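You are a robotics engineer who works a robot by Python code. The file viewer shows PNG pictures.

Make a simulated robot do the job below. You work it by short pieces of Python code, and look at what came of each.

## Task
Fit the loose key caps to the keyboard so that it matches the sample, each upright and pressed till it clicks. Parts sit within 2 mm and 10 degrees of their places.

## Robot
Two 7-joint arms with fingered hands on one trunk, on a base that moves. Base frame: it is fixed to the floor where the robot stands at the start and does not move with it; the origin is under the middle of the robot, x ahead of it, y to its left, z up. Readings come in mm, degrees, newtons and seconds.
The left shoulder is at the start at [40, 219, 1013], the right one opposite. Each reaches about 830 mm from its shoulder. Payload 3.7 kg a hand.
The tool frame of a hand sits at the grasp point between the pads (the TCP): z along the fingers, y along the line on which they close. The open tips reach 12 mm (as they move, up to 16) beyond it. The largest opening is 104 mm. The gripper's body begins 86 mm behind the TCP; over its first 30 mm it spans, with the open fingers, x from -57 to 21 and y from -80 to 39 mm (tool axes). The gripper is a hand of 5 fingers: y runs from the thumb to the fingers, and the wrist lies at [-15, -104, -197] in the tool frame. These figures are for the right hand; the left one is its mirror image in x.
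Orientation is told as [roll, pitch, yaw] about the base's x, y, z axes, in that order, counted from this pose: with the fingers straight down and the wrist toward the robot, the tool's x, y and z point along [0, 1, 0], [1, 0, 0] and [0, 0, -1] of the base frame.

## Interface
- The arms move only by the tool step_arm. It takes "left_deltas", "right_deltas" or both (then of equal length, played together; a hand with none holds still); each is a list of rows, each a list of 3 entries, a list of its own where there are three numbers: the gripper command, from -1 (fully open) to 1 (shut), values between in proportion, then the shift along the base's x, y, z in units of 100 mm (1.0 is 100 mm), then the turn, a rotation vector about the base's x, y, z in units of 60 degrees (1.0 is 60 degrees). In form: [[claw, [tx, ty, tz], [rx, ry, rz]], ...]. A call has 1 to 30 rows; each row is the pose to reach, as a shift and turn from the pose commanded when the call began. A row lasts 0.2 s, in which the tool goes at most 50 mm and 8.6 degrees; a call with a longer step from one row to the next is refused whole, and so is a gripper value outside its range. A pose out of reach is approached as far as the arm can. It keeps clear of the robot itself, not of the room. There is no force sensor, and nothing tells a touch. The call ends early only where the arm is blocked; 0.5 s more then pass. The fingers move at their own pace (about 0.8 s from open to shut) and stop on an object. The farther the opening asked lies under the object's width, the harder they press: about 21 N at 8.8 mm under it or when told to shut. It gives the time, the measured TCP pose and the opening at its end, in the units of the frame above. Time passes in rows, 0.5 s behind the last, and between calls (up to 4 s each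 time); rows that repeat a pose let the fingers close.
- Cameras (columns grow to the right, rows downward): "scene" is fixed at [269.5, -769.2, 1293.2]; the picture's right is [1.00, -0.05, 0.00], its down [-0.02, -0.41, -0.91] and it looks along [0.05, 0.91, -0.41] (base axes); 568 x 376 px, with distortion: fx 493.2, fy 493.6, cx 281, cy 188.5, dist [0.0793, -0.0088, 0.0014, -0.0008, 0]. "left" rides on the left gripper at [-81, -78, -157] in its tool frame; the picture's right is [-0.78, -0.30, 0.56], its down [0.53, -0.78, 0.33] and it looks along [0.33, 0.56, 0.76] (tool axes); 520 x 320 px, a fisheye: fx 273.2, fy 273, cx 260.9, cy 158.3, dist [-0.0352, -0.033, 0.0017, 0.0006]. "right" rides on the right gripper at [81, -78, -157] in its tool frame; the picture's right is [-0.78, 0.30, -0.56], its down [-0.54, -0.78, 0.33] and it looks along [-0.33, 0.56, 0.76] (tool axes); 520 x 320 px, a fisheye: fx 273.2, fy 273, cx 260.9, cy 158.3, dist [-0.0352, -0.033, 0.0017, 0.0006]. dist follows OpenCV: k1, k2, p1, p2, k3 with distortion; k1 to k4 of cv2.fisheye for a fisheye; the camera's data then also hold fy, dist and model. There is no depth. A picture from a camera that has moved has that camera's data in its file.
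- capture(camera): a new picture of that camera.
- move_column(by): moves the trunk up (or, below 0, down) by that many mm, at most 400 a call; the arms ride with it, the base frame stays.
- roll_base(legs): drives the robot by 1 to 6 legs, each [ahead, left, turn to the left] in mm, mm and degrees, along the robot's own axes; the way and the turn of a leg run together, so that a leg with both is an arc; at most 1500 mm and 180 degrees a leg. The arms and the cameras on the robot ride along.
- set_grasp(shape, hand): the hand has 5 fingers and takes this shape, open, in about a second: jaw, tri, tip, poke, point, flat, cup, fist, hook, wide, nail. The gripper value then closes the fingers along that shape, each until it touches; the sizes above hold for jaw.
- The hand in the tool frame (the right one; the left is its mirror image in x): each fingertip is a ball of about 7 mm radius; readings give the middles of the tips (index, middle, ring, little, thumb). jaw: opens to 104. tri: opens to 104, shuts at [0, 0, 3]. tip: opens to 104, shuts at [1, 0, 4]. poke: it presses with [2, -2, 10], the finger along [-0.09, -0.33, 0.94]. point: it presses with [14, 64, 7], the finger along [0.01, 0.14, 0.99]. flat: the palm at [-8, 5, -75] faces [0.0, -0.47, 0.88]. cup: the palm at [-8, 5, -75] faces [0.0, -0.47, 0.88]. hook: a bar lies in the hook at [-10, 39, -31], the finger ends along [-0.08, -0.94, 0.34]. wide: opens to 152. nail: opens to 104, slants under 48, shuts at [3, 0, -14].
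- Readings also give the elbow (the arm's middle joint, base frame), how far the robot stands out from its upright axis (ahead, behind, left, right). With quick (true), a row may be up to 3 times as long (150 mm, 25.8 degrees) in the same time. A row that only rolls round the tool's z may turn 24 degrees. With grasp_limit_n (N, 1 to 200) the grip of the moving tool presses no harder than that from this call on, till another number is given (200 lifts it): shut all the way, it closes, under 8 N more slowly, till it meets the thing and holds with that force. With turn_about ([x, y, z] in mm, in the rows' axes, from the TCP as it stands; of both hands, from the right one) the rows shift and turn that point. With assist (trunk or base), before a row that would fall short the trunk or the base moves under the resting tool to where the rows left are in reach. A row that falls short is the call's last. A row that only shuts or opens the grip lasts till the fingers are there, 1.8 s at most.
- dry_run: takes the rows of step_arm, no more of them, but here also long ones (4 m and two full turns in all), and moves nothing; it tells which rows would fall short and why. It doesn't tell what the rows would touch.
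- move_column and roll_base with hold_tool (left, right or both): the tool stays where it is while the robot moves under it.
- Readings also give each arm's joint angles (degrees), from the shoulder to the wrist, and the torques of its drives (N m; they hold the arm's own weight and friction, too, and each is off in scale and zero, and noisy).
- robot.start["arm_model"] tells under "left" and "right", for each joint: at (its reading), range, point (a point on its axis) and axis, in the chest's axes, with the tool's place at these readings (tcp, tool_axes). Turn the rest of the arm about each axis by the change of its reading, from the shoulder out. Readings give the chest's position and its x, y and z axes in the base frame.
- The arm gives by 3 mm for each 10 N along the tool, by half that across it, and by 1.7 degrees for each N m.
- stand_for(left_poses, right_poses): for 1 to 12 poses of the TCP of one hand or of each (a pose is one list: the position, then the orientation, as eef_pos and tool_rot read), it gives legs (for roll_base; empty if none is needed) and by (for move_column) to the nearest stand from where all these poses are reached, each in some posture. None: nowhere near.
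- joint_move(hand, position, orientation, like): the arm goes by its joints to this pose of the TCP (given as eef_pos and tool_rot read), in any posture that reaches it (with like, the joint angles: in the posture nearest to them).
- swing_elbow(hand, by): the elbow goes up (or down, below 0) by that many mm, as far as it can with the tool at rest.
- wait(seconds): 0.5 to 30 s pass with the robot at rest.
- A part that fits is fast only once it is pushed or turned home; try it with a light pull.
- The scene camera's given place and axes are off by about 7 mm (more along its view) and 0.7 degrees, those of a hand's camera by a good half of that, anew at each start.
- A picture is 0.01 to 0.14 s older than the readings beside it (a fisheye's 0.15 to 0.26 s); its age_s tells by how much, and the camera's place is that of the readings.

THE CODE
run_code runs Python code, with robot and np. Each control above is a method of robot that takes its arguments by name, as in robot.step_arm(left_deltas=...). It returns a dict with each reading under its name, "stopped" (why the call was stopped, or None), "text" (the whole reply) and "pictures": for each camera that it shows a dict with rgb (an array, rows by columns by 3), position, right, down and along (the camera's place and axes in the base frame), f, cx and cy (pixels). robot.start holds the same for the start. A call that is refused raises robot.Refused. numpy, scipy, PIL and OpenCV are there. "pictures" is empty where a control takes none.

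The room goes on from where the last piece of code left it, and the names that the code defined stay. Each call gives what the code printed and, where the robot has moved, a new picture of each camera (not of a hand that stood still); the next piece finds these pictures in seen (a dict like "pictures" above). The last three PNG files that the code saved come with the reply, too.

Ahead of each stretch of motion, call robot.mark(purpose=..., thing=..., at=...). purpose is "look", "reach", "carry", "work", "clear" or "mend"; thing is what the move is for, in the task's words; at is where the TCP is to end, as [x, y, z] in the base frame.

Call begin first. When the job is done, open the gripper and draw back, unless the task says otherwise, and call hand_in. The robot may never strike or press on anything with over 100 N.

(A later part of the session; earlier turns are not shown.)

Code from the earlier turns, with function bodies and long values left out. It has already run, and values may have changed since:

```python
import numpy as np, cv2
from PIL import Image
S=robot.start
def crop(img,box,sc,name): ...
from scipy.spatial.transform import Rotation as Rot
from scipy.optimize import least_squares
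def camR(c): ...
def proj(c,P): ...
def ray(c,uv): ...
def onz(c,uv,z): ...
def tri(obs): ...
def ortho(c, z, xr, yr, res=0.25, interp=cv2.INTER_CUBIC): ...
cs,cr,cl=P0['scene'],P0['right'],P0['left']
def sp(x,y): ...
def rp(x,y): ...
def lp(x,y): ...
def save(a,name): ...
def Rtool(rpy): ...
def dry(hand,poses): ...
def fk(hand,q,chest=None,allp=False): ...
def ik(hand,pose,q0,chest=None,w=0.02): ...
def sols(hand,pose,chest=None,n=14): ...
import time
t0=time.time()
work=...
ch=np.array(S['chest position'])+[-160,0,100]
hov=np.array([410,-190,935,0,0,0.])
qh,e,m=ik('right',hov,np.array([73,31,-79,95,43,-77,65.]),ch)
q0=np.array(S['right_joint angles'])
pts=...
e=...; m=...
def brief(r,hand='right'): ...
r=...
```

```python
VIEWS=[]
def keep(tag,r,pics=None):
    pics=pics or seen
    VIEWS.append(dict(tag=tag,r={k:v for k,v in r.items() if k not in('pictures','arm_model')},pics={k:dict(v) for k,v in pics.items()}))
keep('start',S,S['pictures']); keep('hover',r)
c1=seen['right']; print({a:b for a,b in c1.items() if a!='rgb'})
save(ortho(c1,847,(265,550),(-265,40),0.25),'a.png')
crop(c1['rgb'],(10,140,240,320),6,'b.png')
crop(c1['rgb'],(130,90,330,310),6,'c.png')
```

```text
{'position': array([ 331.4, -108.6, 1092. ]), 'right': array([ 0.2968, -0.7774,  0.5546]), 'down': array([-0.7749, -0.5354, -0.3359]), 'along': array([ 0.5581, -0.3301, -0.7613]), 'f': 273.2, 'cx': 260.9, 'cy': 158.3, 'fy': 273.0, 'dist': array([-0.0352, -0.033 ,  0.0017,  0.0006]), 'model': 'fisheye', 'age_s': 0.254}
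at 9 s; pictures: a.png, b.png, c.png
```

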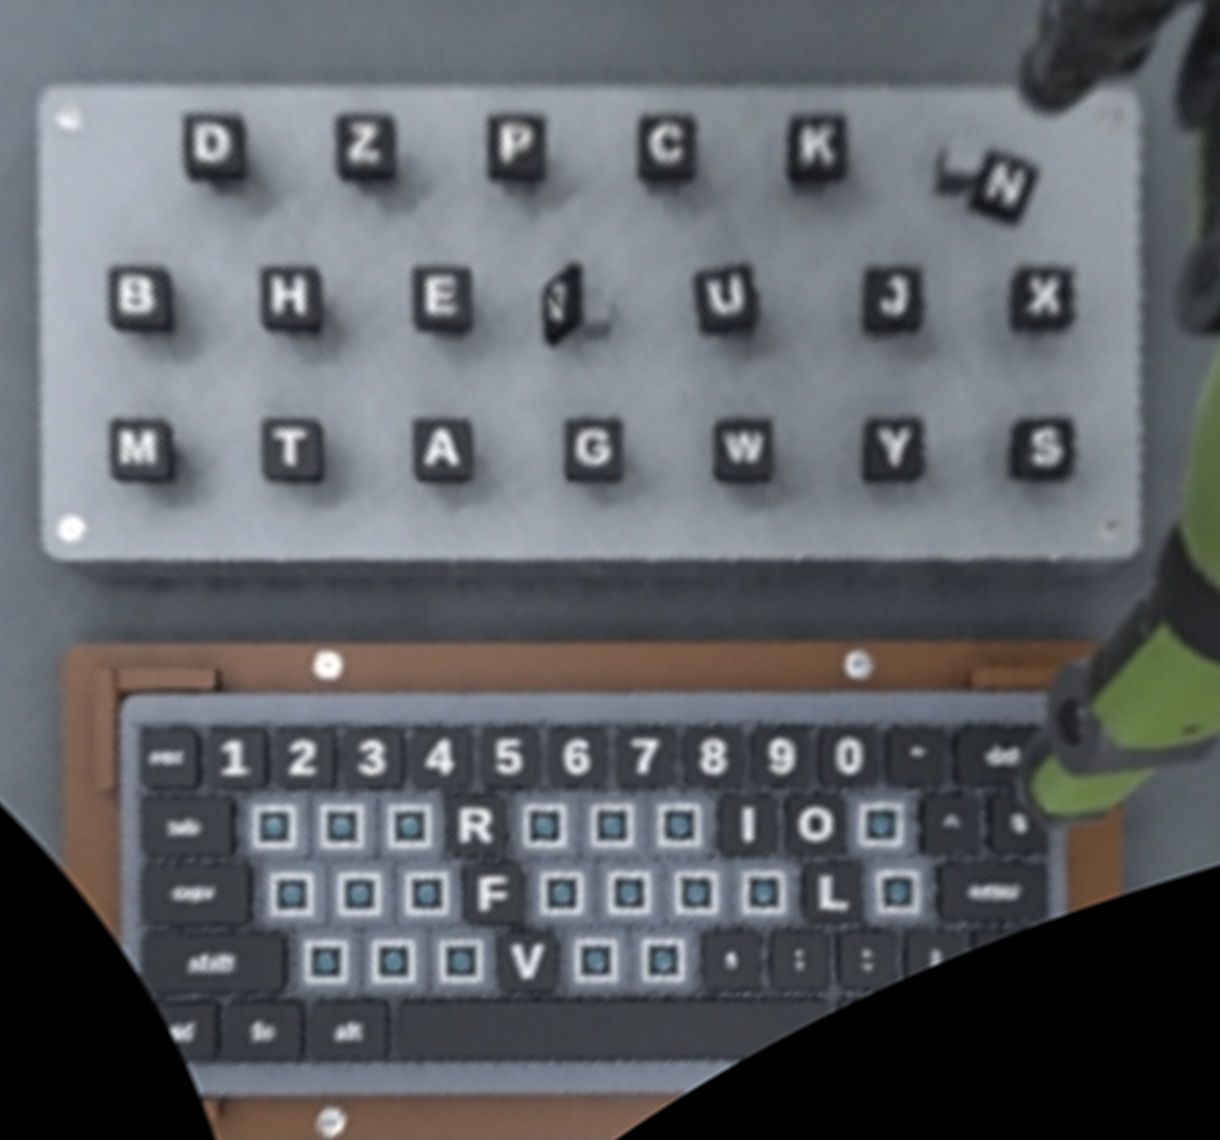

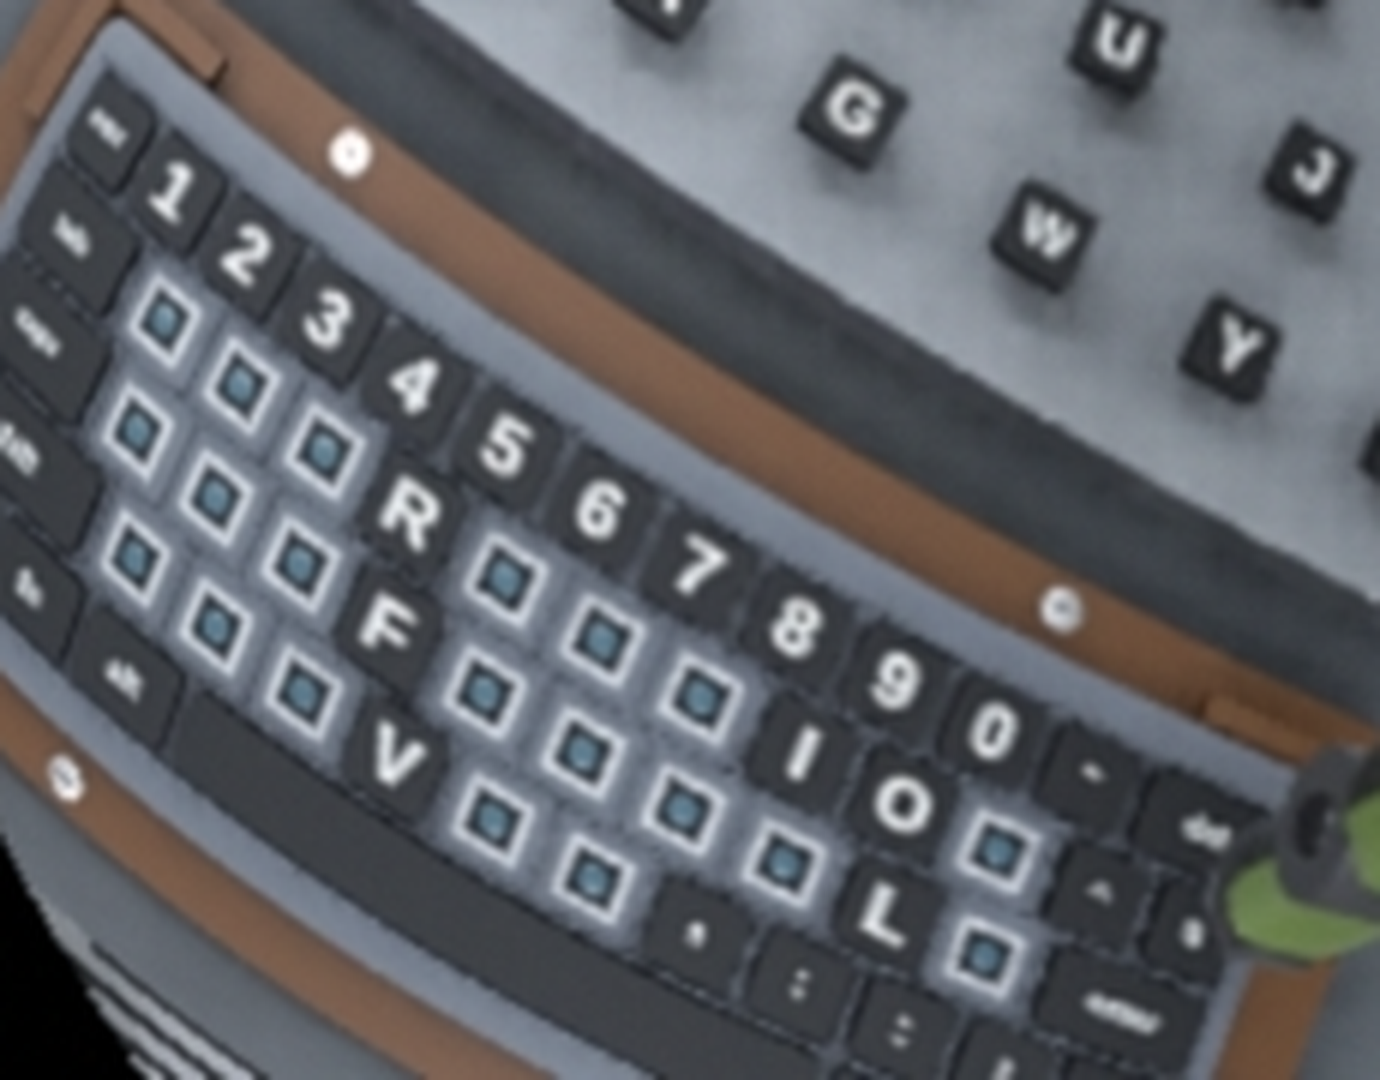

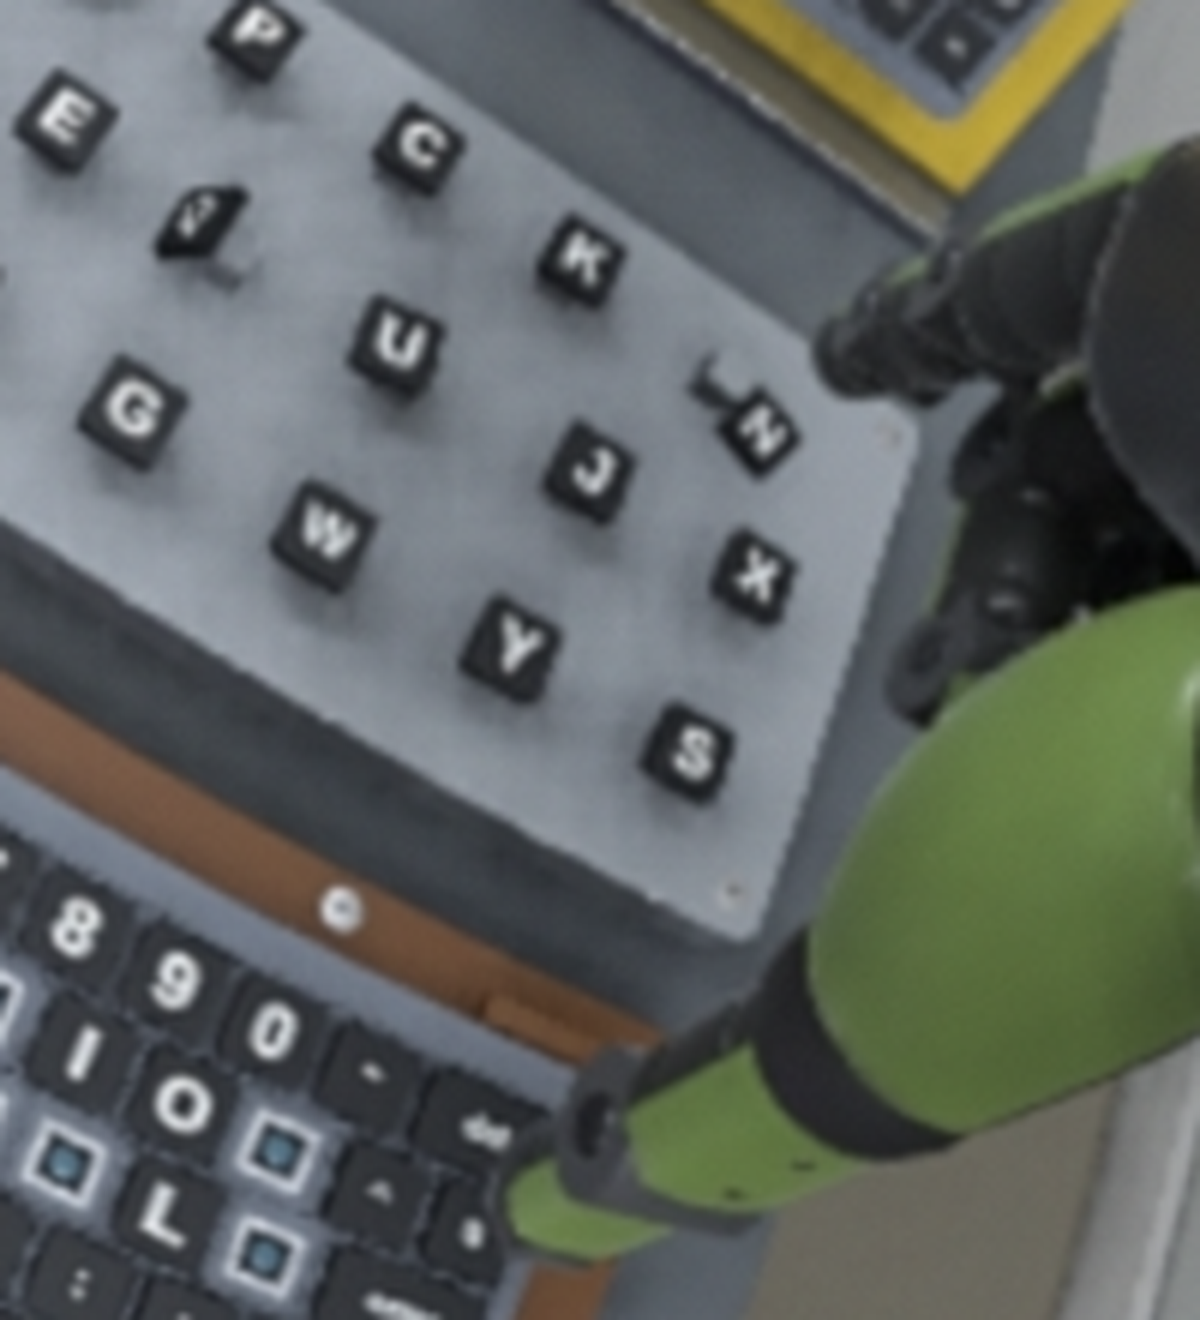

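```python
def grab(cams=('right','scene')):
    pics={}
    for c in cams:
        rr=robot.capture(camera=c); pics[c]=rr['pictures'][c]
    return rr,pics
rr,pics=grab(('right','scene','left')); print(rr.keys()); print(pics['right']['position'],pics['right']['along'],np.abs(pics['right']['rgb'].astype(int)-c1['rgb']).mean())
VIEWS[-1]['pics']={k:dict(v) for k,v in pics.items()}
LM={}
for i,ch_ in enumerate('DZPCKN'): LM['t'+ch_]=np.array([522.3,-14.7-37.9*i,848.])
for i,ch_ in enumerate('BHEQUJX'): LM['t'+ch_]=np.array([484.2,4-37.9*i,848.])
for i,ch_ in enumerate('MTAGWYS'): LM['t'+ch_]=np.array([446.1,4-37.9*i,848.])
del LM['tQ']; LM['tN']=np.array([519.,-217.3,838.2]); LM['tU']=np.array([484.3,-143,848])
ROWS=['1234567890','AZERTYUIOP','QSDFGHJKLM','WXCVBN']; OFF=[-0.5,0,0.25,0.75]; FIXED='1234567890RIOFLV'
KEY={}
for j,row in enumerate(ROWS):
    for i,ch_ in enumerate(row):
        KEY[ch_]=(j,i+OFF[j])
        LM[('k' if ch_ in FIXED else 'd')+ch_]=np.array([351.6-17.2*(j-1),-27.7-17.2*(i+OFF[j]),845.3 if ch_ in FIXED else 842.])
def patch(c,P,half=6.,res=0.2,img=None):
    g=np.arange(half,-half-1e-6,-res); X,Y=np.meshgrid(P[0]+g,P[1]+g,indexing='ij')
    uv=proj(c,np.stack([X,Y,np.full_like(X,P[2])],-1)).astype(np.float32)
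    im=cv2.remap(np.ascontiguousarray(c['rgb'] if img is None else img).astype(np.float32),uv[...,0],uv[...,1],cv2.INTER_CUBIC)
    ok=(uv[...,0].min()>1 and uv[...,1].min()>1 and uv[...,0].max()<c['rgb'].shape[1]-2 and uv[...,1].max()<c['rgb'].shape[0]-2)
    return im,X,Y,ok
def detect(c,name,P,iters=6):
    P=np.array(P,float)
    for it in range(iters):
        im,X,Y,ok=patch(c,P,5.4 if name[0]!='d' else 4.)
        if not ok: return None
        if name[0]=='d':
            s=im[...,2]-im[...,0]; s=np.clip(s-(0.5*s.max()+0.5*np.median(s)),0,None)
            if (im[...,2]-im[...,0]).max()<25: return None
        else:
            g=im.mean(-1); lo=np.percentile(g,10); 
            if g.max()-lo<60: return None
            s=np.clip(g-(lo+0.25*(g.max()-lo)),0,None)
        P[0]=(s*X).sum()/s.sum(); P[1]=(s*Y).sum()/s.sum()
    return P
def corr(c,d):
    # d: 3 translation + 3 rotation(deg) in camera axes
    c=dict(c); R=camR(c); c['position']=np.array(c['position'])+R.T@d[:3]
    R2=Rot.from_rotvec(d[3:],degrees=True).as_matrix().T@R
    c['right'],c['down'],c['along']=R2; return c
# rough per-camera correction from the hand-picked points
names=list(pts.keys()); X0=np.array([tri(pts[k])[0] for k in names]); cid={id(cs):0,id(cr):1,id(cl):2}
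def f(x):
    D=x[:18].reshape(3,6); X=x[18:].reshape(-1,3); cc=[corr(c,d) for c,d in zip((cs,cr,cl),D)]; res=[]
    for k,P in zip(names,X):
        for c,uv in pts[k]: res+=list((proj(cc[cid[id(c)]],P)-uv)/0.3)
    return np.r_[res,(D/np.array([[6]*3+[.5]*3,[3]*3+[.3]*3,[3]*3+[.3]*3])).ravel()]
sol=least_squares(f,np.r_[np.zeros(18),X0.ravel()]); MC=dict(zip(('scene','right','left'),sol.x[:18].reshape(3,6)))
print(sol.x[:18].reshape(3,6).round(2),np.std(sol.fun[:-18])*.3)
for k,P in zip(names,sol.x[18:].reshape(-1,3)): print(k,P.round(1))
```

```text
dict_keys(['stopped', 'text', 'taken', 'pictures'])
[ 331.4 -108.6 1092. ] [ 0.5581 -0.3301 -0.7613] 2.940919471153846
Traceback (most recent call last):
  File "code10", line 46, in <module>
    names=list(pts.keys()); X0=np.array([tri(pts[k])[0] for k in names]); cid={id(cs):0,id(cr):1,id(cl):2}
               ^^^^^^^^
AttributeError: 'numpy.ndarray' object has no attribute 'keys'
at 9 s; pictures: none, as the robot has not moved
```

```python
MC={'scene':np.array([0,0,0,0,0,0.]),'right':np.zeros(6),'left':np.zeros(6)}
for k,(du,dv),f_ in (('scene',(-3.8,.2),510),('right',(2.8,-2.3),273),('left',(-.6,.4),273)):
    MC[k][4]=np.degrees(du/f_); MC[k][3]=-np.degrees(dv/f_)
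print(proj(corr(cs,MC['scene']),LM['tS'])-sp(604,630),proj(corr(cr,MC['right']),LM['tS'])-rp(638,808))
OBS=[]  # (view index, cam, name, uv)
PD={}   # per-view pose noise
def cam_of(vi,cam,MCx=None,PDx=None):
    c=corr(VIEWS[vi]['pics'][cam],(MCx or MC)[cam]); d=(PD if PDx is None else PDx).get((vi,cam))
    if d is not None: c=shiftcam(c,d)
    return c
TCPC=np.array([-1.3,34.7,189.7])
def shiftcam(c,d):
    # small world shift and turn (deg) about the TCP
    c=dict(c); R=camR(c); T=c['position']+R.T@TCPC; dR=Rot.from_rotvec(d[3:],degrees=True).as_matrix()
    c['position']=T+d[:3]+dR@(c['position']-T); c['right'],c['down'],c['along']=R@dR.T; return c
def detect_view(vi,cam,names,tol=2.5):
    c=cam_of(vi,cam); out=[]
    for n in names:
        P=detect(c,n,LM[n])
        if P is not None and np.linalg.norm(P-LM[n])<tol: out.append((vi,cam,n,proj(c,P)))
    return out
def bundle(verbose=True):
    names=sorted({o[2] for o in OBS}); ni={n:i for i,n in enumerate(names)}
    vs=sorted({(o[0],o[1]) for o in OBS}); mv=[v for v in vs if v[1]!='scene']
    grp={v:([ni[o[2]] for o in OBS if (o[0],o[1])==v],np.array([o[3] for o in OBS if (o[0],o[1])==v])) for v in vs}
    cams=['scene','right','left']; pri=np.array([[5,5,8]+[.45]*3,[2.5,2.5,4]+[.27]*3,[2.5,2.5,4]+[.27]*3])
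    pn=np.array([.35,.35,.35,.06,.06,.06]); L0=np.array([LM[n] for n in names])
    ton=[ni[n] for n in names if n[0]=='t' and n not in('tN','tU','tQ')]; kk=[ni[n] for n in names if n[0]=='k']; dd=[ni[n] for n in names if n[0]=='d']
    def f(x):
        M=dict(zip(cams,x[:18].reshape(3,6))); D=dict(zip(mv,x[18:18+6*len(mv)].reshape(-1,6))); X=x[18+6*len(mv):].reshape(-1,3); res=[]
        for v in vs:
            res.append(((proj(cam_of(v[0],v[1],M,D),X[grp[v][0]])-grp[v][1])/0.2).ravel())
        res+=[(x[:18].reshape(3,6)/pri).ravel(),(x[18:18+6*len(mv)].reshape(-1,6)/pn).ravel(),((X-L0)/20).ravel()]
        for g in (ton,kk,dd): res.append((X[g,2]-X[g,2].mean())/0.05)
        for e in EXTRA: res.append(e(M,D))
        return np.concatenate(res)
    x0=np.r_[np.concatenate([MC[c] for c in cams]),np.concatenate([PD.get(v,np.zeros(6)) for v in mv]),L0.ravel()]
    s=least_squares(f,x0,loss='soft_l1',f_scale=2,max_nfev=25)
    x=s.x
    for i,c in enumerate(cams): MC[c]=x[6*i:6*i+6].copy()
    for i,v in enumerate(mv): PD[v]=x[18+6*i:24+6*i].copy()
    X=x[18+6*len(mv):].reshape(-1,3)
    for n in names: LM[n]=X[ni[n]].copy()
    if verbose:
        for c in cams: print(c,MC[c].round(2))
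        for v in vs:
            e=proj(cam_of(*v),X[grp[v][0]])-grp[v][1]; print(v,len(e),'rms',np.sqrt((e**2).mean()).round(2),'max',np.abs(e).max().round(2),PD.get(v,np.zeros(1)).round(2))
        print('z tray caps',X[ton,2].mean().round(2),'keys',X[kk,2].mean().round(2),'domes',X[dd,2].mean().round(2))
EXTRA=[]
for it in range(2):
    OBS=[]
    for vi,cam in ((0,'scene'),(0,'right'),(0,'left'),(1,'right'),(1,'left')):
        nm=[n for n in LM if not(cam!='right' and n[0]=='d')]
        OBS+=detect_view(vi,cam,nm,3 if it==0 else 1.2)
    bundle()
for n in LM: print(n,LM[n].round(1),end='; ')
```

```text
[0.26935876 0.42454013] [0.36123882 0.16786284]
scene [-1.97 -1.29  2.76 -0.18 -0.39 -0.15]
right [ 1.39 -1.86  1.93  0.01  0.23  0.11]
left [ 0.69  0.78  0.95 -0.2  -0.06  0.04]
(0, 'left') 34 rms 0.07 max 0.18 [ 0.02 -0.13  0.09 -0.02 -0.01 -0.03]
(0, 'right') 55 rms 0.06 max 0.24 [ 0.25 -0.07  0.08 -0.02 -0.03  0.02]
(0, 'scene') 31 rms 0.08 max 0.28 [0.]
(1, 'left') 34 rms 0.09 max 0.27 [-0.03  0.13 -0.11  0.03  0.01  0.03]
(1, 'right') 2 rms 0.36 max 0.63 [-0.21  0.06 -0.06  0.02  0.03 -0.03]
z tray caps 849.04 keys 844.06 domes 841.92
scene [-1.78 -0.88  1.52 -0.17 -0.47 -0.13]
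right [ 1.57 -2.34  1.39 -0.06  0.24 -0.05]
left [ 0.71  1.46  0.54 -0.22 -0.02  0.01]
(0, 'left') 34 rms 0.05 max 0.16 [ 0.03 -0.13  0.06 -0.02 -0.01 -0.02]
(0, 'right') 55 rms 0.05 max 0.16 [ 0.04 -0.1  -0.01 -0.02  0.   -0.01]
(0, 'scene') 31 rms 0.08 max 0.29 [0.]
(1, 'left') 34 rms 0.09 max 0.27 [-0.06  0.14 -0.08  0.02  0.02  0.03]
(1, 'right') 1 rms 0.02 max 0.03 [ 0.    0.09  0.03  0.01 -0.    0.  ]
z tray caps 848.6 keys 843.66 domes 841.82
tD [519.6 -14.6 848.6]; tZ [519.4 -52.6 848.6]; tP [520.6 -90.  848.6]; tC [ 519.7 -127.7  848.6]; tK [ 520.  -165.4  848.6]; tN [ 516.2 -217.2  839.8]; tB [481.7   4.2 848.6]; tH [481.9 -33.9 848.6]; tE [481.7 -71.3 848.6]; tU [ 481.3 -143.1  848.8]; tJ [ 481.4 -185.9  848.6]; tX [ 482.  -223.2  848.6]; tM [443.6   3.8 848.6]; tT [445.1 -34.2 848.6]; tA [443.8 -72.  848.6]; tG [ 443.7 -109.5  848.6]; tW [ 444.  -147.7  848.6]; tY [ 444.7 -185.5  848.6]; tS [ 443.9 -223.5  848.6]; k1 [366.5 -18.5 843.7]; k2 [366.8 -35.9 843.7]; k3 [366.9 -53.9 843.7]; k4 [366.9 -71.  843.7]; k5 [367.  -88.1 843.7]; k6 [ 366.9 -105.4  843.7]; k7 [ 368.  -123.2  843.7]; k8 [ 367.1 -140.4  843.7]; k9 [ 367.3 -158.   843.7]; k0 [ 367.2 -175.3  843.7]; dA [349.3 -27.9 841.8]; dZ [349.1 -44.9 841.8]; dE [349.2 -62.6 841.8]; kR [350.  -79.3 843.7]; dT [349.3 -97.4 841.8]; dY [ 349.3 -114.6  841.8]; dU [ 349.6 -132.2  841.8]; kI [ 349.9 -149.4  843.7]; kO [ 349.7 -166.5  843.7]; dP [ 349.6 -184.1  841.8]; dQ [332.1 -32.3 841.8]; dS [332.2 -49.8 841.8]; dD [332.  -66.9 841.8]; kF [332.7 -83.1 843.7]; dG [ 332.2 -101.9  841.8]; dH [ 332.2 -118.7  841.8]; dJ [ 332.1 -136.7  841.8]; dK [ 332.5 -153.7  841.8]; kL [ 331.3 -169.8  843.7]; dM [ 332.2 -188.3  841.8]; dW [314.7 -41.  841.8]; dX [314.8 -58.5 841.8]; dC [314.8 -75.8 841.8]; kV [315.  -92.8 843.7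]; dB [ 314.7 -110.5  841.8]; dN [ 314.6 -127.6  841.8];
at 9 s; pictures: none, as the robot has not moved
```

```python
def score_shift(c,names,rng_=7,step=0.5):
    g=cv2.GaussianBlur(c['rgb'].astype(np.float32).min(-1),(0,0),2.5)-cv2.GaussianBlur(c['rgb'].astype(np.float32).min(-1),(0,0),6)
    L=np.array([LM[n] for n in names if n[0]!='d']); best=(-1e9,0,0)
    for dx in np.arange(-rng_,rng_+.01,step):
        for dy in np.arange(-rng_,rng_+.01,step):
            uv=proj(c,L+[dx,dy,0]).astype(np.float32)
            s=cv2.remap(g,uv[None,:,0],uv[None,:,1],cv2.INTER_LINEAR).sum()
            if s>best[0]: best=(s,dx,dy)
    return best
c=cam_of(1,'right'); print(score_shift(c,list(LM)))
for n in ['tD','tK','tM','tS','k1','k0','kV','dW','dM']:
    P=detect(c,n,LM[n]+[-3,0,0]); print(n,None if P is None else (P-LM[n]).round(2))
```

```text
(np.float32(1124.7389), np.float64(-2.5), np.float64(0.5))
tD [-2.49 -0.01  0.  ]
tK [-3.09  0.34  0.  ]
tM [-2.31 -0.1   0.  ]
tS [-2.65  0.81  0.  ]
k1 [-2.29 -0.04  0.  ]
k0 [-2.33  0.62  0.  ]
kV [-2.    0.04  0.  ]
dW [-2.24 -0.05  0.  ]
dM [-1.85  0.54  0.  ]
at 9 s; pictures: none, as the robot has not moved
```

```python
PD[(1,'right')]=np.array([2.4,-0.3,0,0,0,0])
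OBS=[o for o in OBS if (o[0],o[1])!=(1,'right')]+detect_view(1,'right',list(LM),1.5)
bundle()
for n in ['tD','tK','tM','tS','tN','k1','k0','kV','dW','dM']: print(n,LM[n].round(1),end='; ')
```

```text
scene [-1.4   0.04 -0.24 -0.15 -0.6  -0.11]
right [ 2.57 -4.    1.4  -0.29  0.14 -0.31]
left [ 0.78  2.3  -0.09 -0.32  0.03 -0.06]
(0, 'left') 34 rms 0.05 max 0.13 [ 0.05 -0.1  -0.01 -0.01 -0.01 -0.02]
(0, 'right') 55 rms 0.06 max 0.2 [-0.34  0.   -0.1   0.01  0.04  0.02]
(0, 'scene') 31 rms 0.1 max 0.35 [0.]
(1, 'left') 34 rms 0.09 max 0.3 [-0.09  0.11 -0.02  0.01  0.02  0.03]
(1, 'right') 55 rms 0.05 max 0.14 [ 0.44 -0.01  0.14 -0.02 -0.02 -0.02]
z tray caps 847.67 keys 842.86 domes 840.6
tD [518.3 -14.6 847.7]; tK [ 518.9 -165.7  847.7]; tM [442.3   3.7 847.7]; tS [ 443.  -224.   847.7]; tN [ 515.3 -217.5  838.8]; k1 [365.  -18.6 842.9]; k0 [ 365.9 -175.8  842.9]; kV [313.5 -93.3 842.9]; dW [312.8 -41.1 840.6]; dM [ 331.1 -189.1  840.6];
at 9 s; pictures: none, as the robot has not moved
```

```python
CMD=np.array([410,-190,935,0,0,0.]); GW=104.
def gv(w): return float(np.clip(1-2*w/104.,-1,1))
LAST=r
def send(poses,widths,**kw):
    global CMD,GW,LAST
    r0=Rot.from_euler('xyz',CMD[3:],degrees=True); rows=[]
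    for p,w in zip(poses,widths):
        rv=(Rot.from_euler('xyz',p[3:],degrees=True)*r0.inv()).as_rotvec(degrees=True)
        rows.append([gv(w),[float(v) for v in (np.array(p[:3])-CMD[:3])/100],[float(v) for v in rv/60]])
    r=robot.step_arm(right_deltas=rows,**kw)
    CMD=np.array(poses[-1],float); GW=widths[-1]; LAST=r
    if r['stopped']: print('STOPPED',r['stopped'])
    return r
def P6(p):
    p=np.array(p,float); return p if len(p)==6 else np.r_[p,0,0,0]
def line(a,b,n,ease=True):
    s=np.arange(1,n+1)/n
    if ease: s=0.5-0.5*np.cos(np.pi*s)
    return [P6(a)+(P6(b)-P6(a))*k for k in s]
def snap(tag,cams=('right','scene')):
    _,pics=grab(cams); keep(tag,LAST,pics); return len(VIEWS)-1
robot.mark(purpose='reach',thing='key cap S',at=[443,-224,852])
ps=line(CMD,[443,-224,872],6); r=send(ps,[27]*6); brief(r); print(r['pictures'].keys())
vi=snap('preS',('right','scene','left'))
a=crop(VIEWS[vi]['pics']['right']['rgb'],(200,150,320,270),8,'a.png'); b=crop(VIEWS[vi]['pics']['scene']['rgb'],(350,265,440,345),12,'b.png')
```

```text
t 11.0 stop None pos [442.5, -224.9, 871.4] rot [0.1, -0.1, 0.1] w 28.2
  tips [[0.0, 18.7, 4.4], [-9.5, -4.6, -47.7], [-24.8, -7.1, -55.7], [-35.6, -8.9, -62.2], [0.0, -21.2, 2.9]] q [78.6, 45.2, -80.4, 90.4, 54.4, -65.6, 50.0]
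dict_keys([])
at 11 s; pictures: scene, right, a.png, b.png
```

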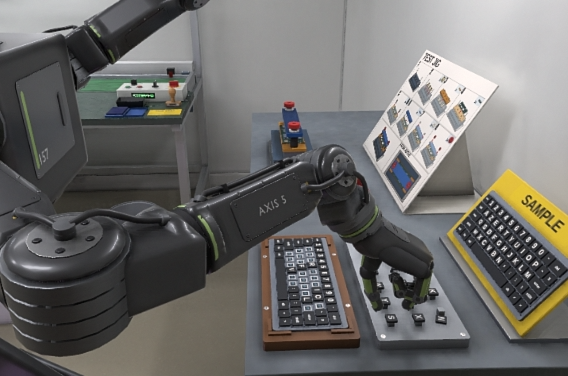

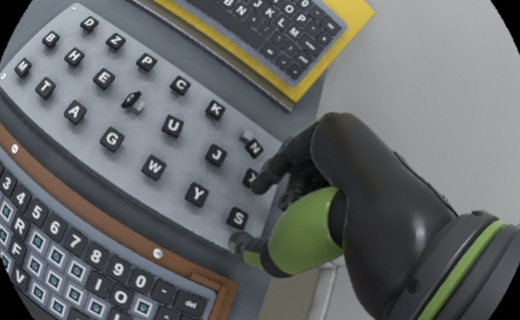

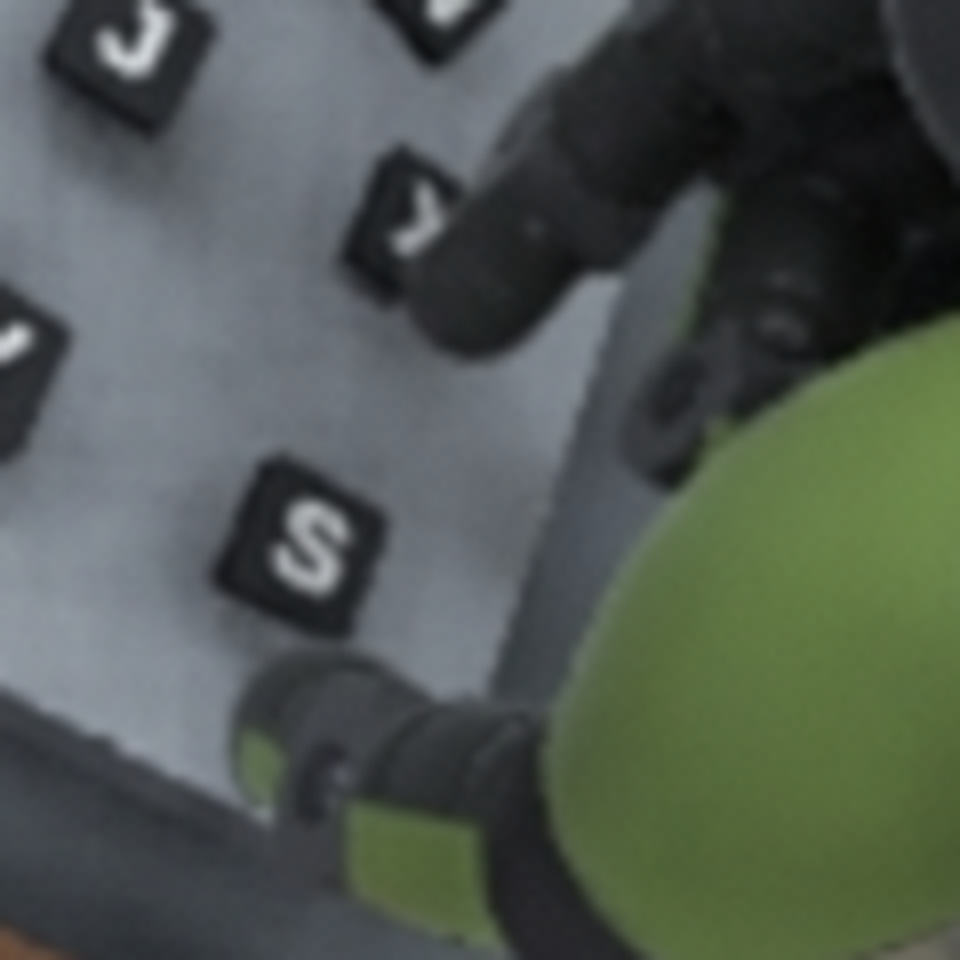

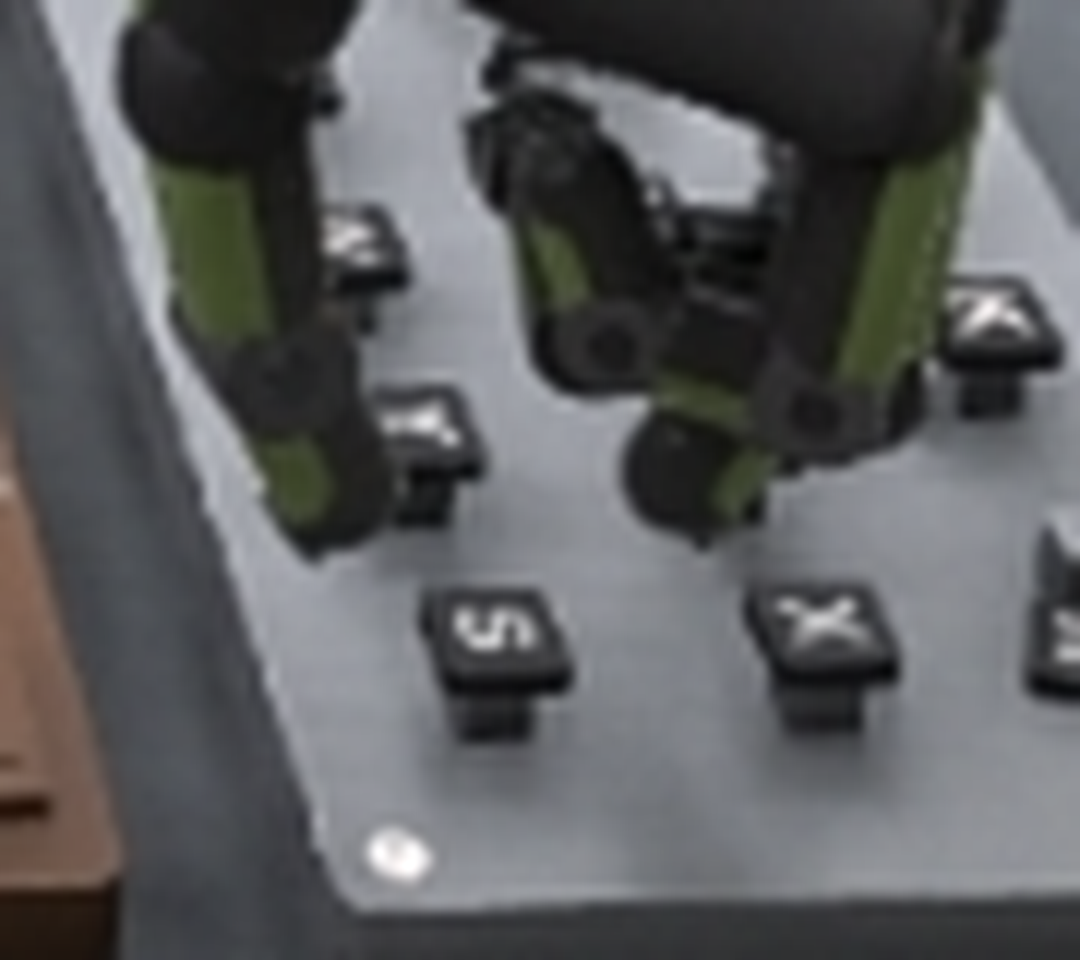

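```python
vis=[n for n in LM if n not in('tX',)]
OBS=[o for o in OBS if o[0]!=2]+detect_view(2,'right',vis,1.8)
bundle()
def tipsW(r,hand='right'):
    R=Rtool(r[hand+'_tool_rot']); return np.array(r[hand+'_eef_pos'])+np.array(r[hand+'_fingertips'])[[0,4]]@R.T
def circ(c,P,rad,n=60):
    v=P-c['position']; v/=np.linalg.norm(v); a=np.cross(v,[0,0,1.]); a/=np.linalg.norm(a); b=np.cross(v,a); t=np.linspace(0,2*np.pi,n)
    return P+rad*(np.outer(np.cos(t),a)+np.outer(np.sin(t),b))
def overlay(c,box,sc,polys,name=None,gamma=0.7):
    im=Image.fromarray(np.asarray(c['rgb'])).crop(box); im=np.array(im.resize((im.width*sc,im.height*sc),Image.BICUBIC))
    im=(255*(im/255.)**gamma).astype(np.uint8).copy()
    for P,col in polys:
        uv=(proj(c,np.array(P))-box[:2]+.5)*sc-.5
        cv2.polylines(im,[np.round(uv*16).astype(np.int32)],False,col,1,cv2.LINE_AA,4)
    if name: save(im,name)
    return im
def sq(P,h=7.5,yaw=0):
    R=Rot.from_euler('z',yaw,degrees=True).as_matrix()
    return np.array(P)+np.array([[h,h,0],[h,-h,0],[-h,-h,0],[-h,h,0],[h,h,0]])@R.T
T=tipsW(VIEWS[2]['r']); print(T)
for cam,box,sc,nm in (('right',(215,160,295,265),10,'a.png'),('scene',(360,285,430,335),16,'b.png')):
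    c=cam_of(2,cam); overlay(c,box,sc,[(circ(c,t,7),(255,0,0)) for t in T]+[(sq(LM['tS']),(0,255,255)),(sq(LM['tS']-[0,0,4]),(255,255,0))],nm)
```

```text
scene [-1.83  0.41 -0.34 -0.15 -0.6  -0.1 ]
right [ 2.33 -3.44  1.4  -0.29  0.13 -0.31]
left [ 1.11  2.7  -0.15 -0.33  0.04 -0.05]
(0, 'left') 34 rms 0.05 max 0.13 [ 0.05 -0.1  -0.02 -0.01 -0.01 -0.02]
(0, 'right') 55 rms 0.06 max 0.2 [-0.34 -0.01 -0.09  0.01  0.04  0.02]
(0, 'scene') 31 rms 0.1 max 0.35 [0.]
(1, 'left') 34 rms 0.09 max 0.3 [-0.09  0.11 -0.01  0.01  0.02  0.03]
(1, 'right') 55 rms 0.05 max 0.14 [ 0.43  0.    0.12 -0.02 -0.02 -0.02]
z tray caps 847.28 keys 842.48 domes 840.21
[[ 461.20760905 -224.85966957  867.03265104]
 [ 421.30511718 -224.93193063  868.46300787]]
at 11 s; pictures: a.png, b.png
```

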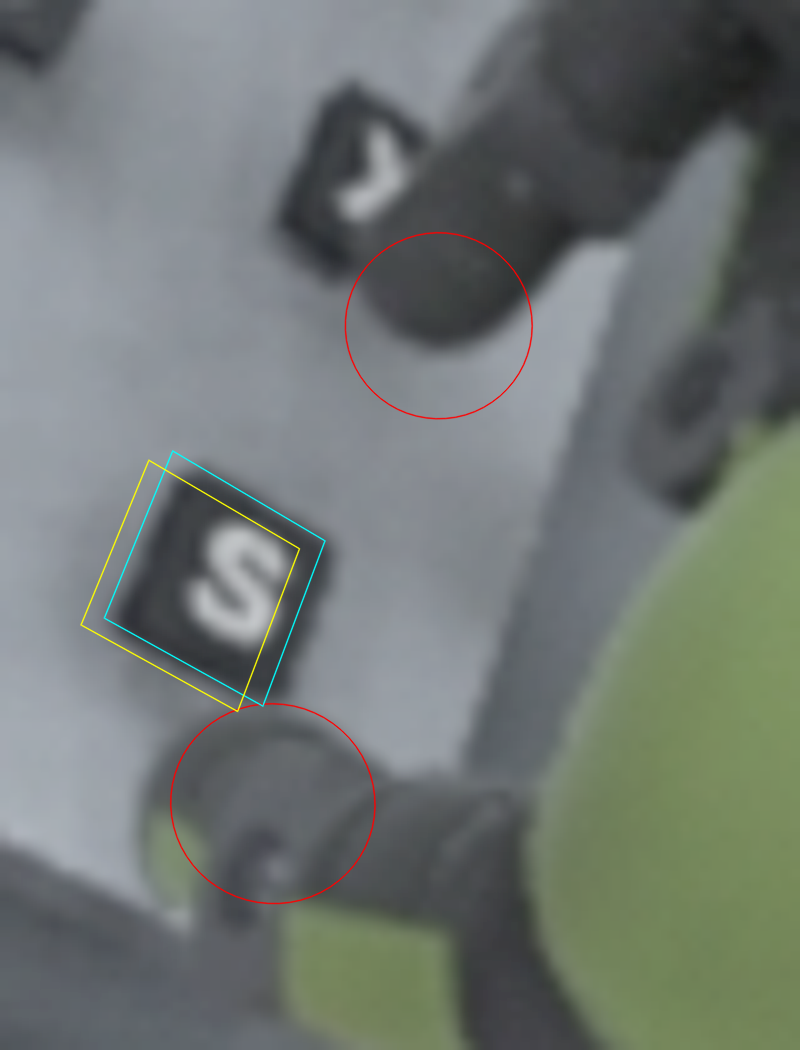

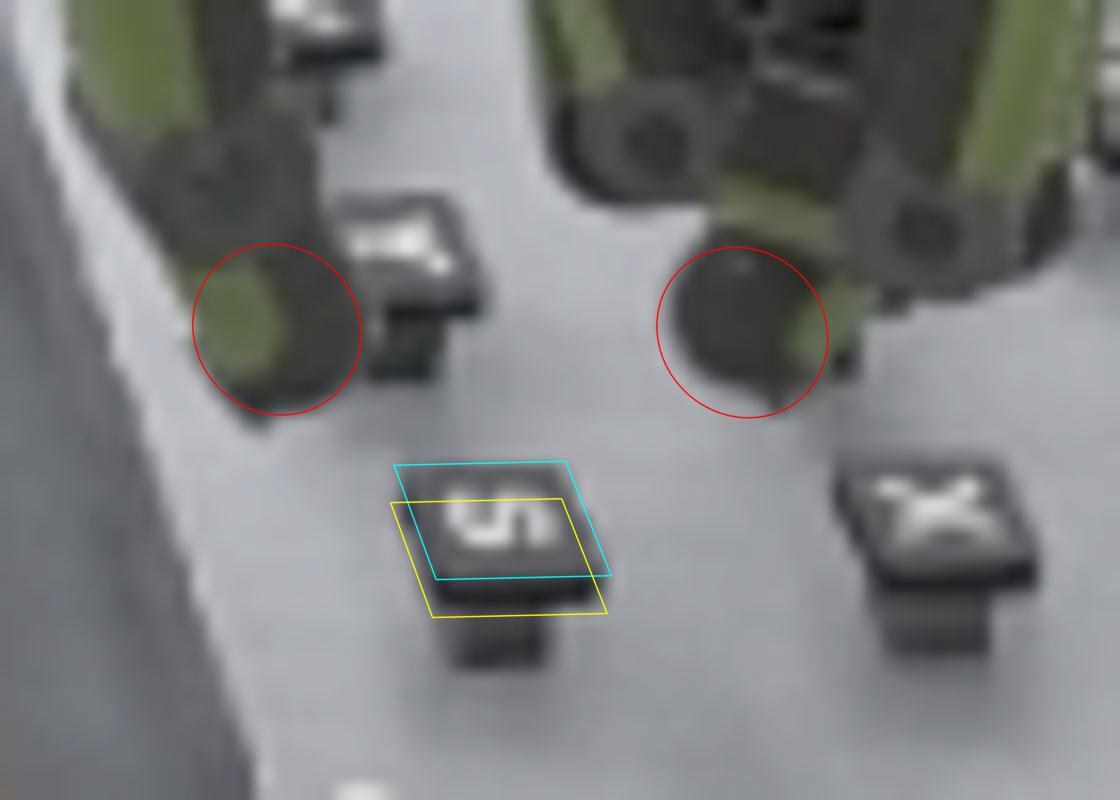

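```python
rr,pics=grab(('right','scene')); print(rr['text'],rr['taken'])
for p in (VIEWS[2]['pics']['right'],seen['right'],pics['right']): print(p['position'],p['along'],p['age_s'])
c=corr(pics['right'],MC['right']); print(score_shift(c,list(LM)),score_shift(cam_of(2,'right'),list(LM)))
for n in ['tD','tK','tM','tS','tG','k5','k0','dH','dM']:
    P=detect(c,n,LM[n]); print(n,None if P is None else (P-LM[n]).round(2))
overlay(c,(215,160,295,265),10,[(circ(c,t,7),(255,0,0)) for t in T]+[(sq(LM['tS']),(0,255,255)),(sq(LM['tS']-[0,0,4]),(255,255,0))],'a.png');
```

```text
taken 
[ 364.5 -144.1 1030. ] [ 0.5576 -0.3304 -0.7616] 0.234
[ 364.5 -144.1 1030. ] [ 0.5576 -0.3304 -0.7616] 0.234
[ 364.5 -144.1 1030. ] [ 0.5576 -0.3304 -0.7616] 0.234
(np.float32(1384.5825), np.float64(0.0), np.float64(-2.5)) (np.float32(1344.4982), np.float64(0.0), np.float64(-2.5))
tD [ 0.09 -2.04  0.  ]
tK [ 0.35 -2.1   0.  ]
tM [ 0.1  -2.28  0.  ]
tS [ 0.62 -2.04  0.  ]
tG [ 0.37 -2.18  0.  ]
k5 [ 0.29 -2.29  0.  ]
k0 [ 0.42 -2.16  0.  ]
dH [ 0.41 -2.41  0.  ]
dM None
at 11 s; pictures: a.png
```

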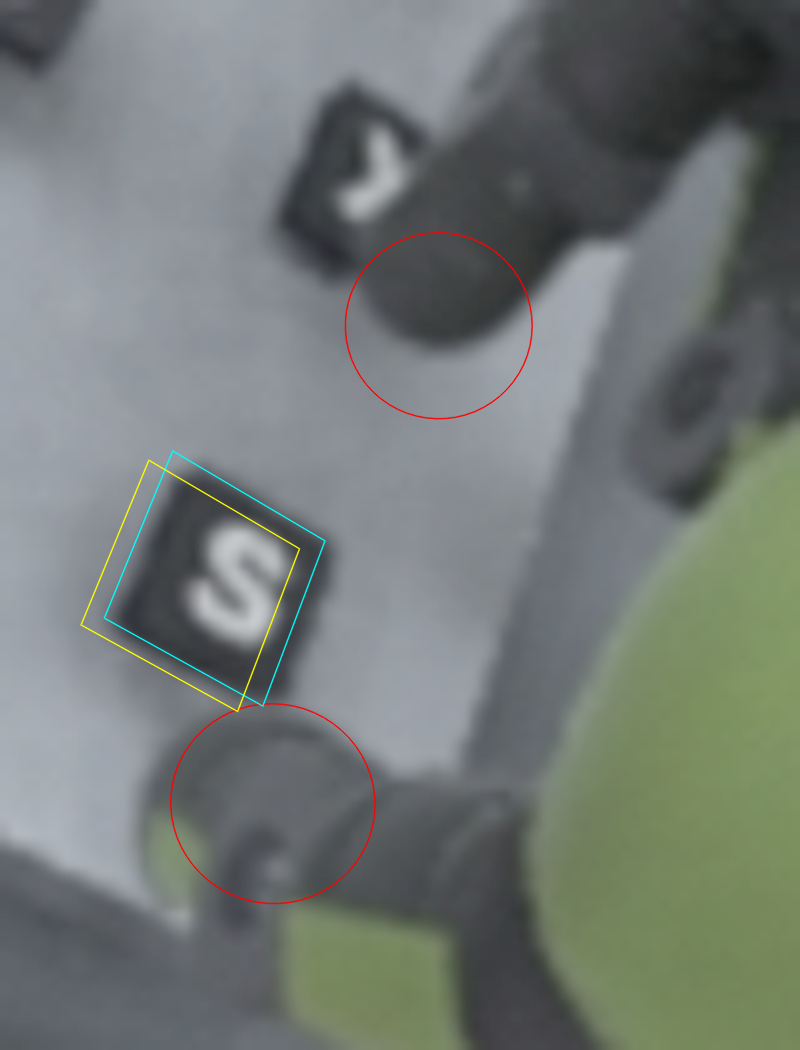

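```python
r=robot.wait(seconds=0.5); LAST=r; brief(r)
vi=snap('preS2',('right','scene'))
pics=VIEWS[vi]['pics']; print(pics['right']['position'],pics['right']['along'])
c=corr(pics['right'],MC['right']); T=tipsW(r)
for n in ['tD','tK','tM','tS','tG','k5','k0','dH','dM']:
    P=detect(c,n,LM[n]); print(n,None if P is None else (P-LM[n]).round(2))
for cam,box,sc,nm in (('right',(215,160,295,265),10,'a.png'),('scene',(360,285,430,335),16,'b.png')):
    c=cam_of(vi,cam); overlay(c,box,sc,[(circ(c,t,7),(255,0,0)) for t in T]+[(sq(LM['tS']),(0,255,255)),(sq(LM['tS']-[0,0,4]),(255,255,0))],nm)
```

```text
t 11.5 stop None pos [442.4, -224.8, 871.7] rot [0.1, -0.1, 0.1] w 29.9
  tips [[1.1, 20.6, 4.9], [-8.9, -4.5, -47.1], [-24.8, -7.1, -55.7], [-35.6, -8.9, -62.2], [-0.2, -21.8, 2.0]] q [78.6, 45.2, -80.4, 90.4, 54.4, -65.6, 50.1]
[ 364.4 -144.  1030.2] [ 0.558  -0.3304 -0.7613]
tD [ 0.73 -1.11  0.  ]
tK [ 0.85 -1.86  0.  ]
tM [ 0.43 -1.27  0.  ]
tS [ 0.88 -2.07  0.  ]
tG [ 0.7 -1.7  0. ]
k5 [ 0.21 -1.67  0.  ]
k0 [ 0.31 -2.    0.  ]
dH [ 0.1  -1.92  0.  ]
dM None
at 11 s; pictures: scene, a.png, b.png
```

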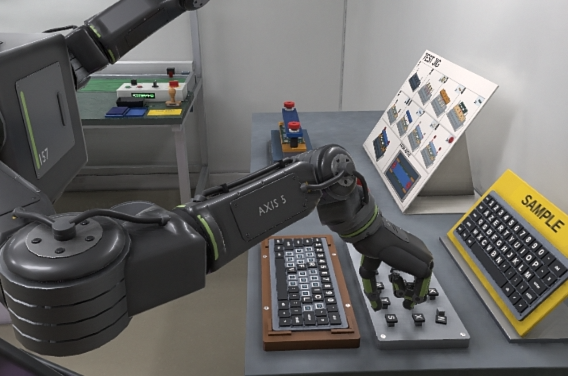

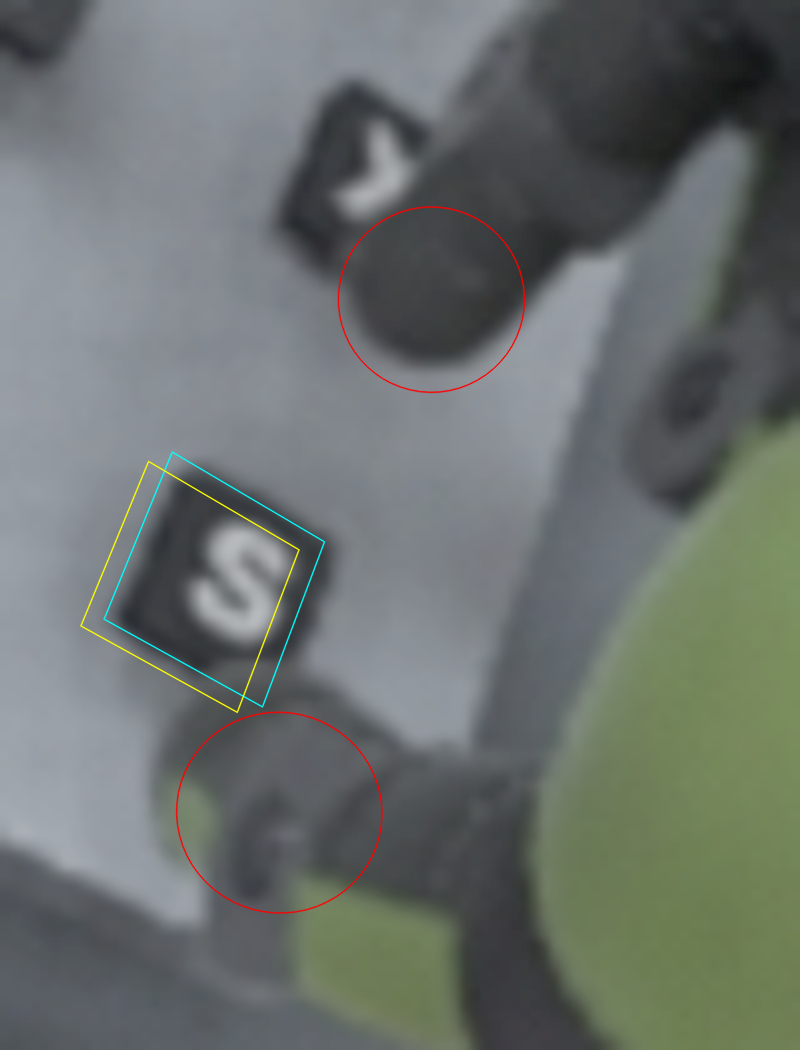

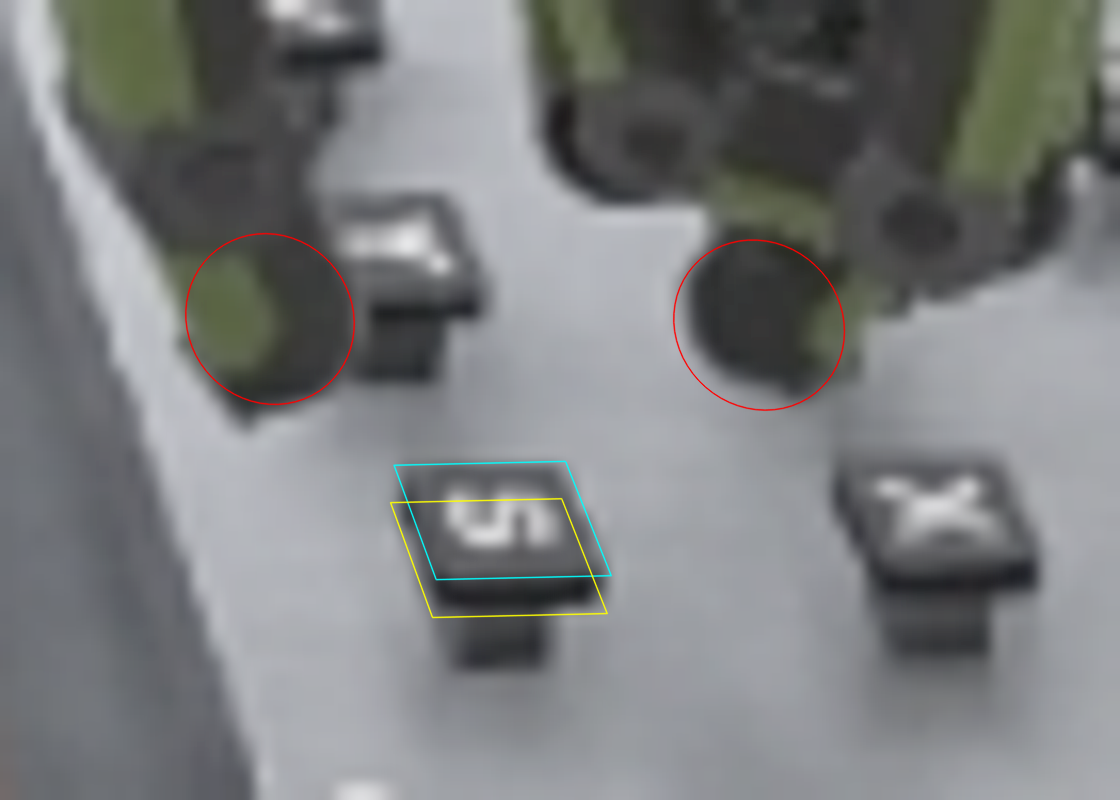

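```python
for i in range(3):
    r=robot.wait(seconds=0.5); LAST=r; print(r['time_s'],r['right_eef_pos'],r['right_width'],r['right_fingertips'][0],r['right_fingertips'][4])
vi=snap('preS3',('right','scene'))
T=tipsW(r)
for cam,box,sc,nm in (('right',(215,160,295,265),10,'a.png'),('scene',(360,285,430,335),16,'b.png')):
    c=cam_of(vi,cam); overlay(c,box,sc,[(circ(c,t,7),(255,0,0)) for t in T]+[(sq(LM['tS']),(0,255,255)),(sq(LM['tS']-[0,0,4]),(255,255,0))],nm)
```

```text
12.0 [442.4, -224.8, 871.8] 30.2 [1.1, 20.6, 4.9] [-0.2, -21.8, 2.0]
12.5 [442.4, -224.8, 871.8] 30.2 [1.1, 20.6, 4.9] [-0.2, -21.8, 2.0]
13.0 [442.4, -224.8, 871.8] 30.2 [1.1, 20.6, 4.9] [-0.2, -21.8, 2.0]
at 13 s; pictures: scene, a.png, b.png
```

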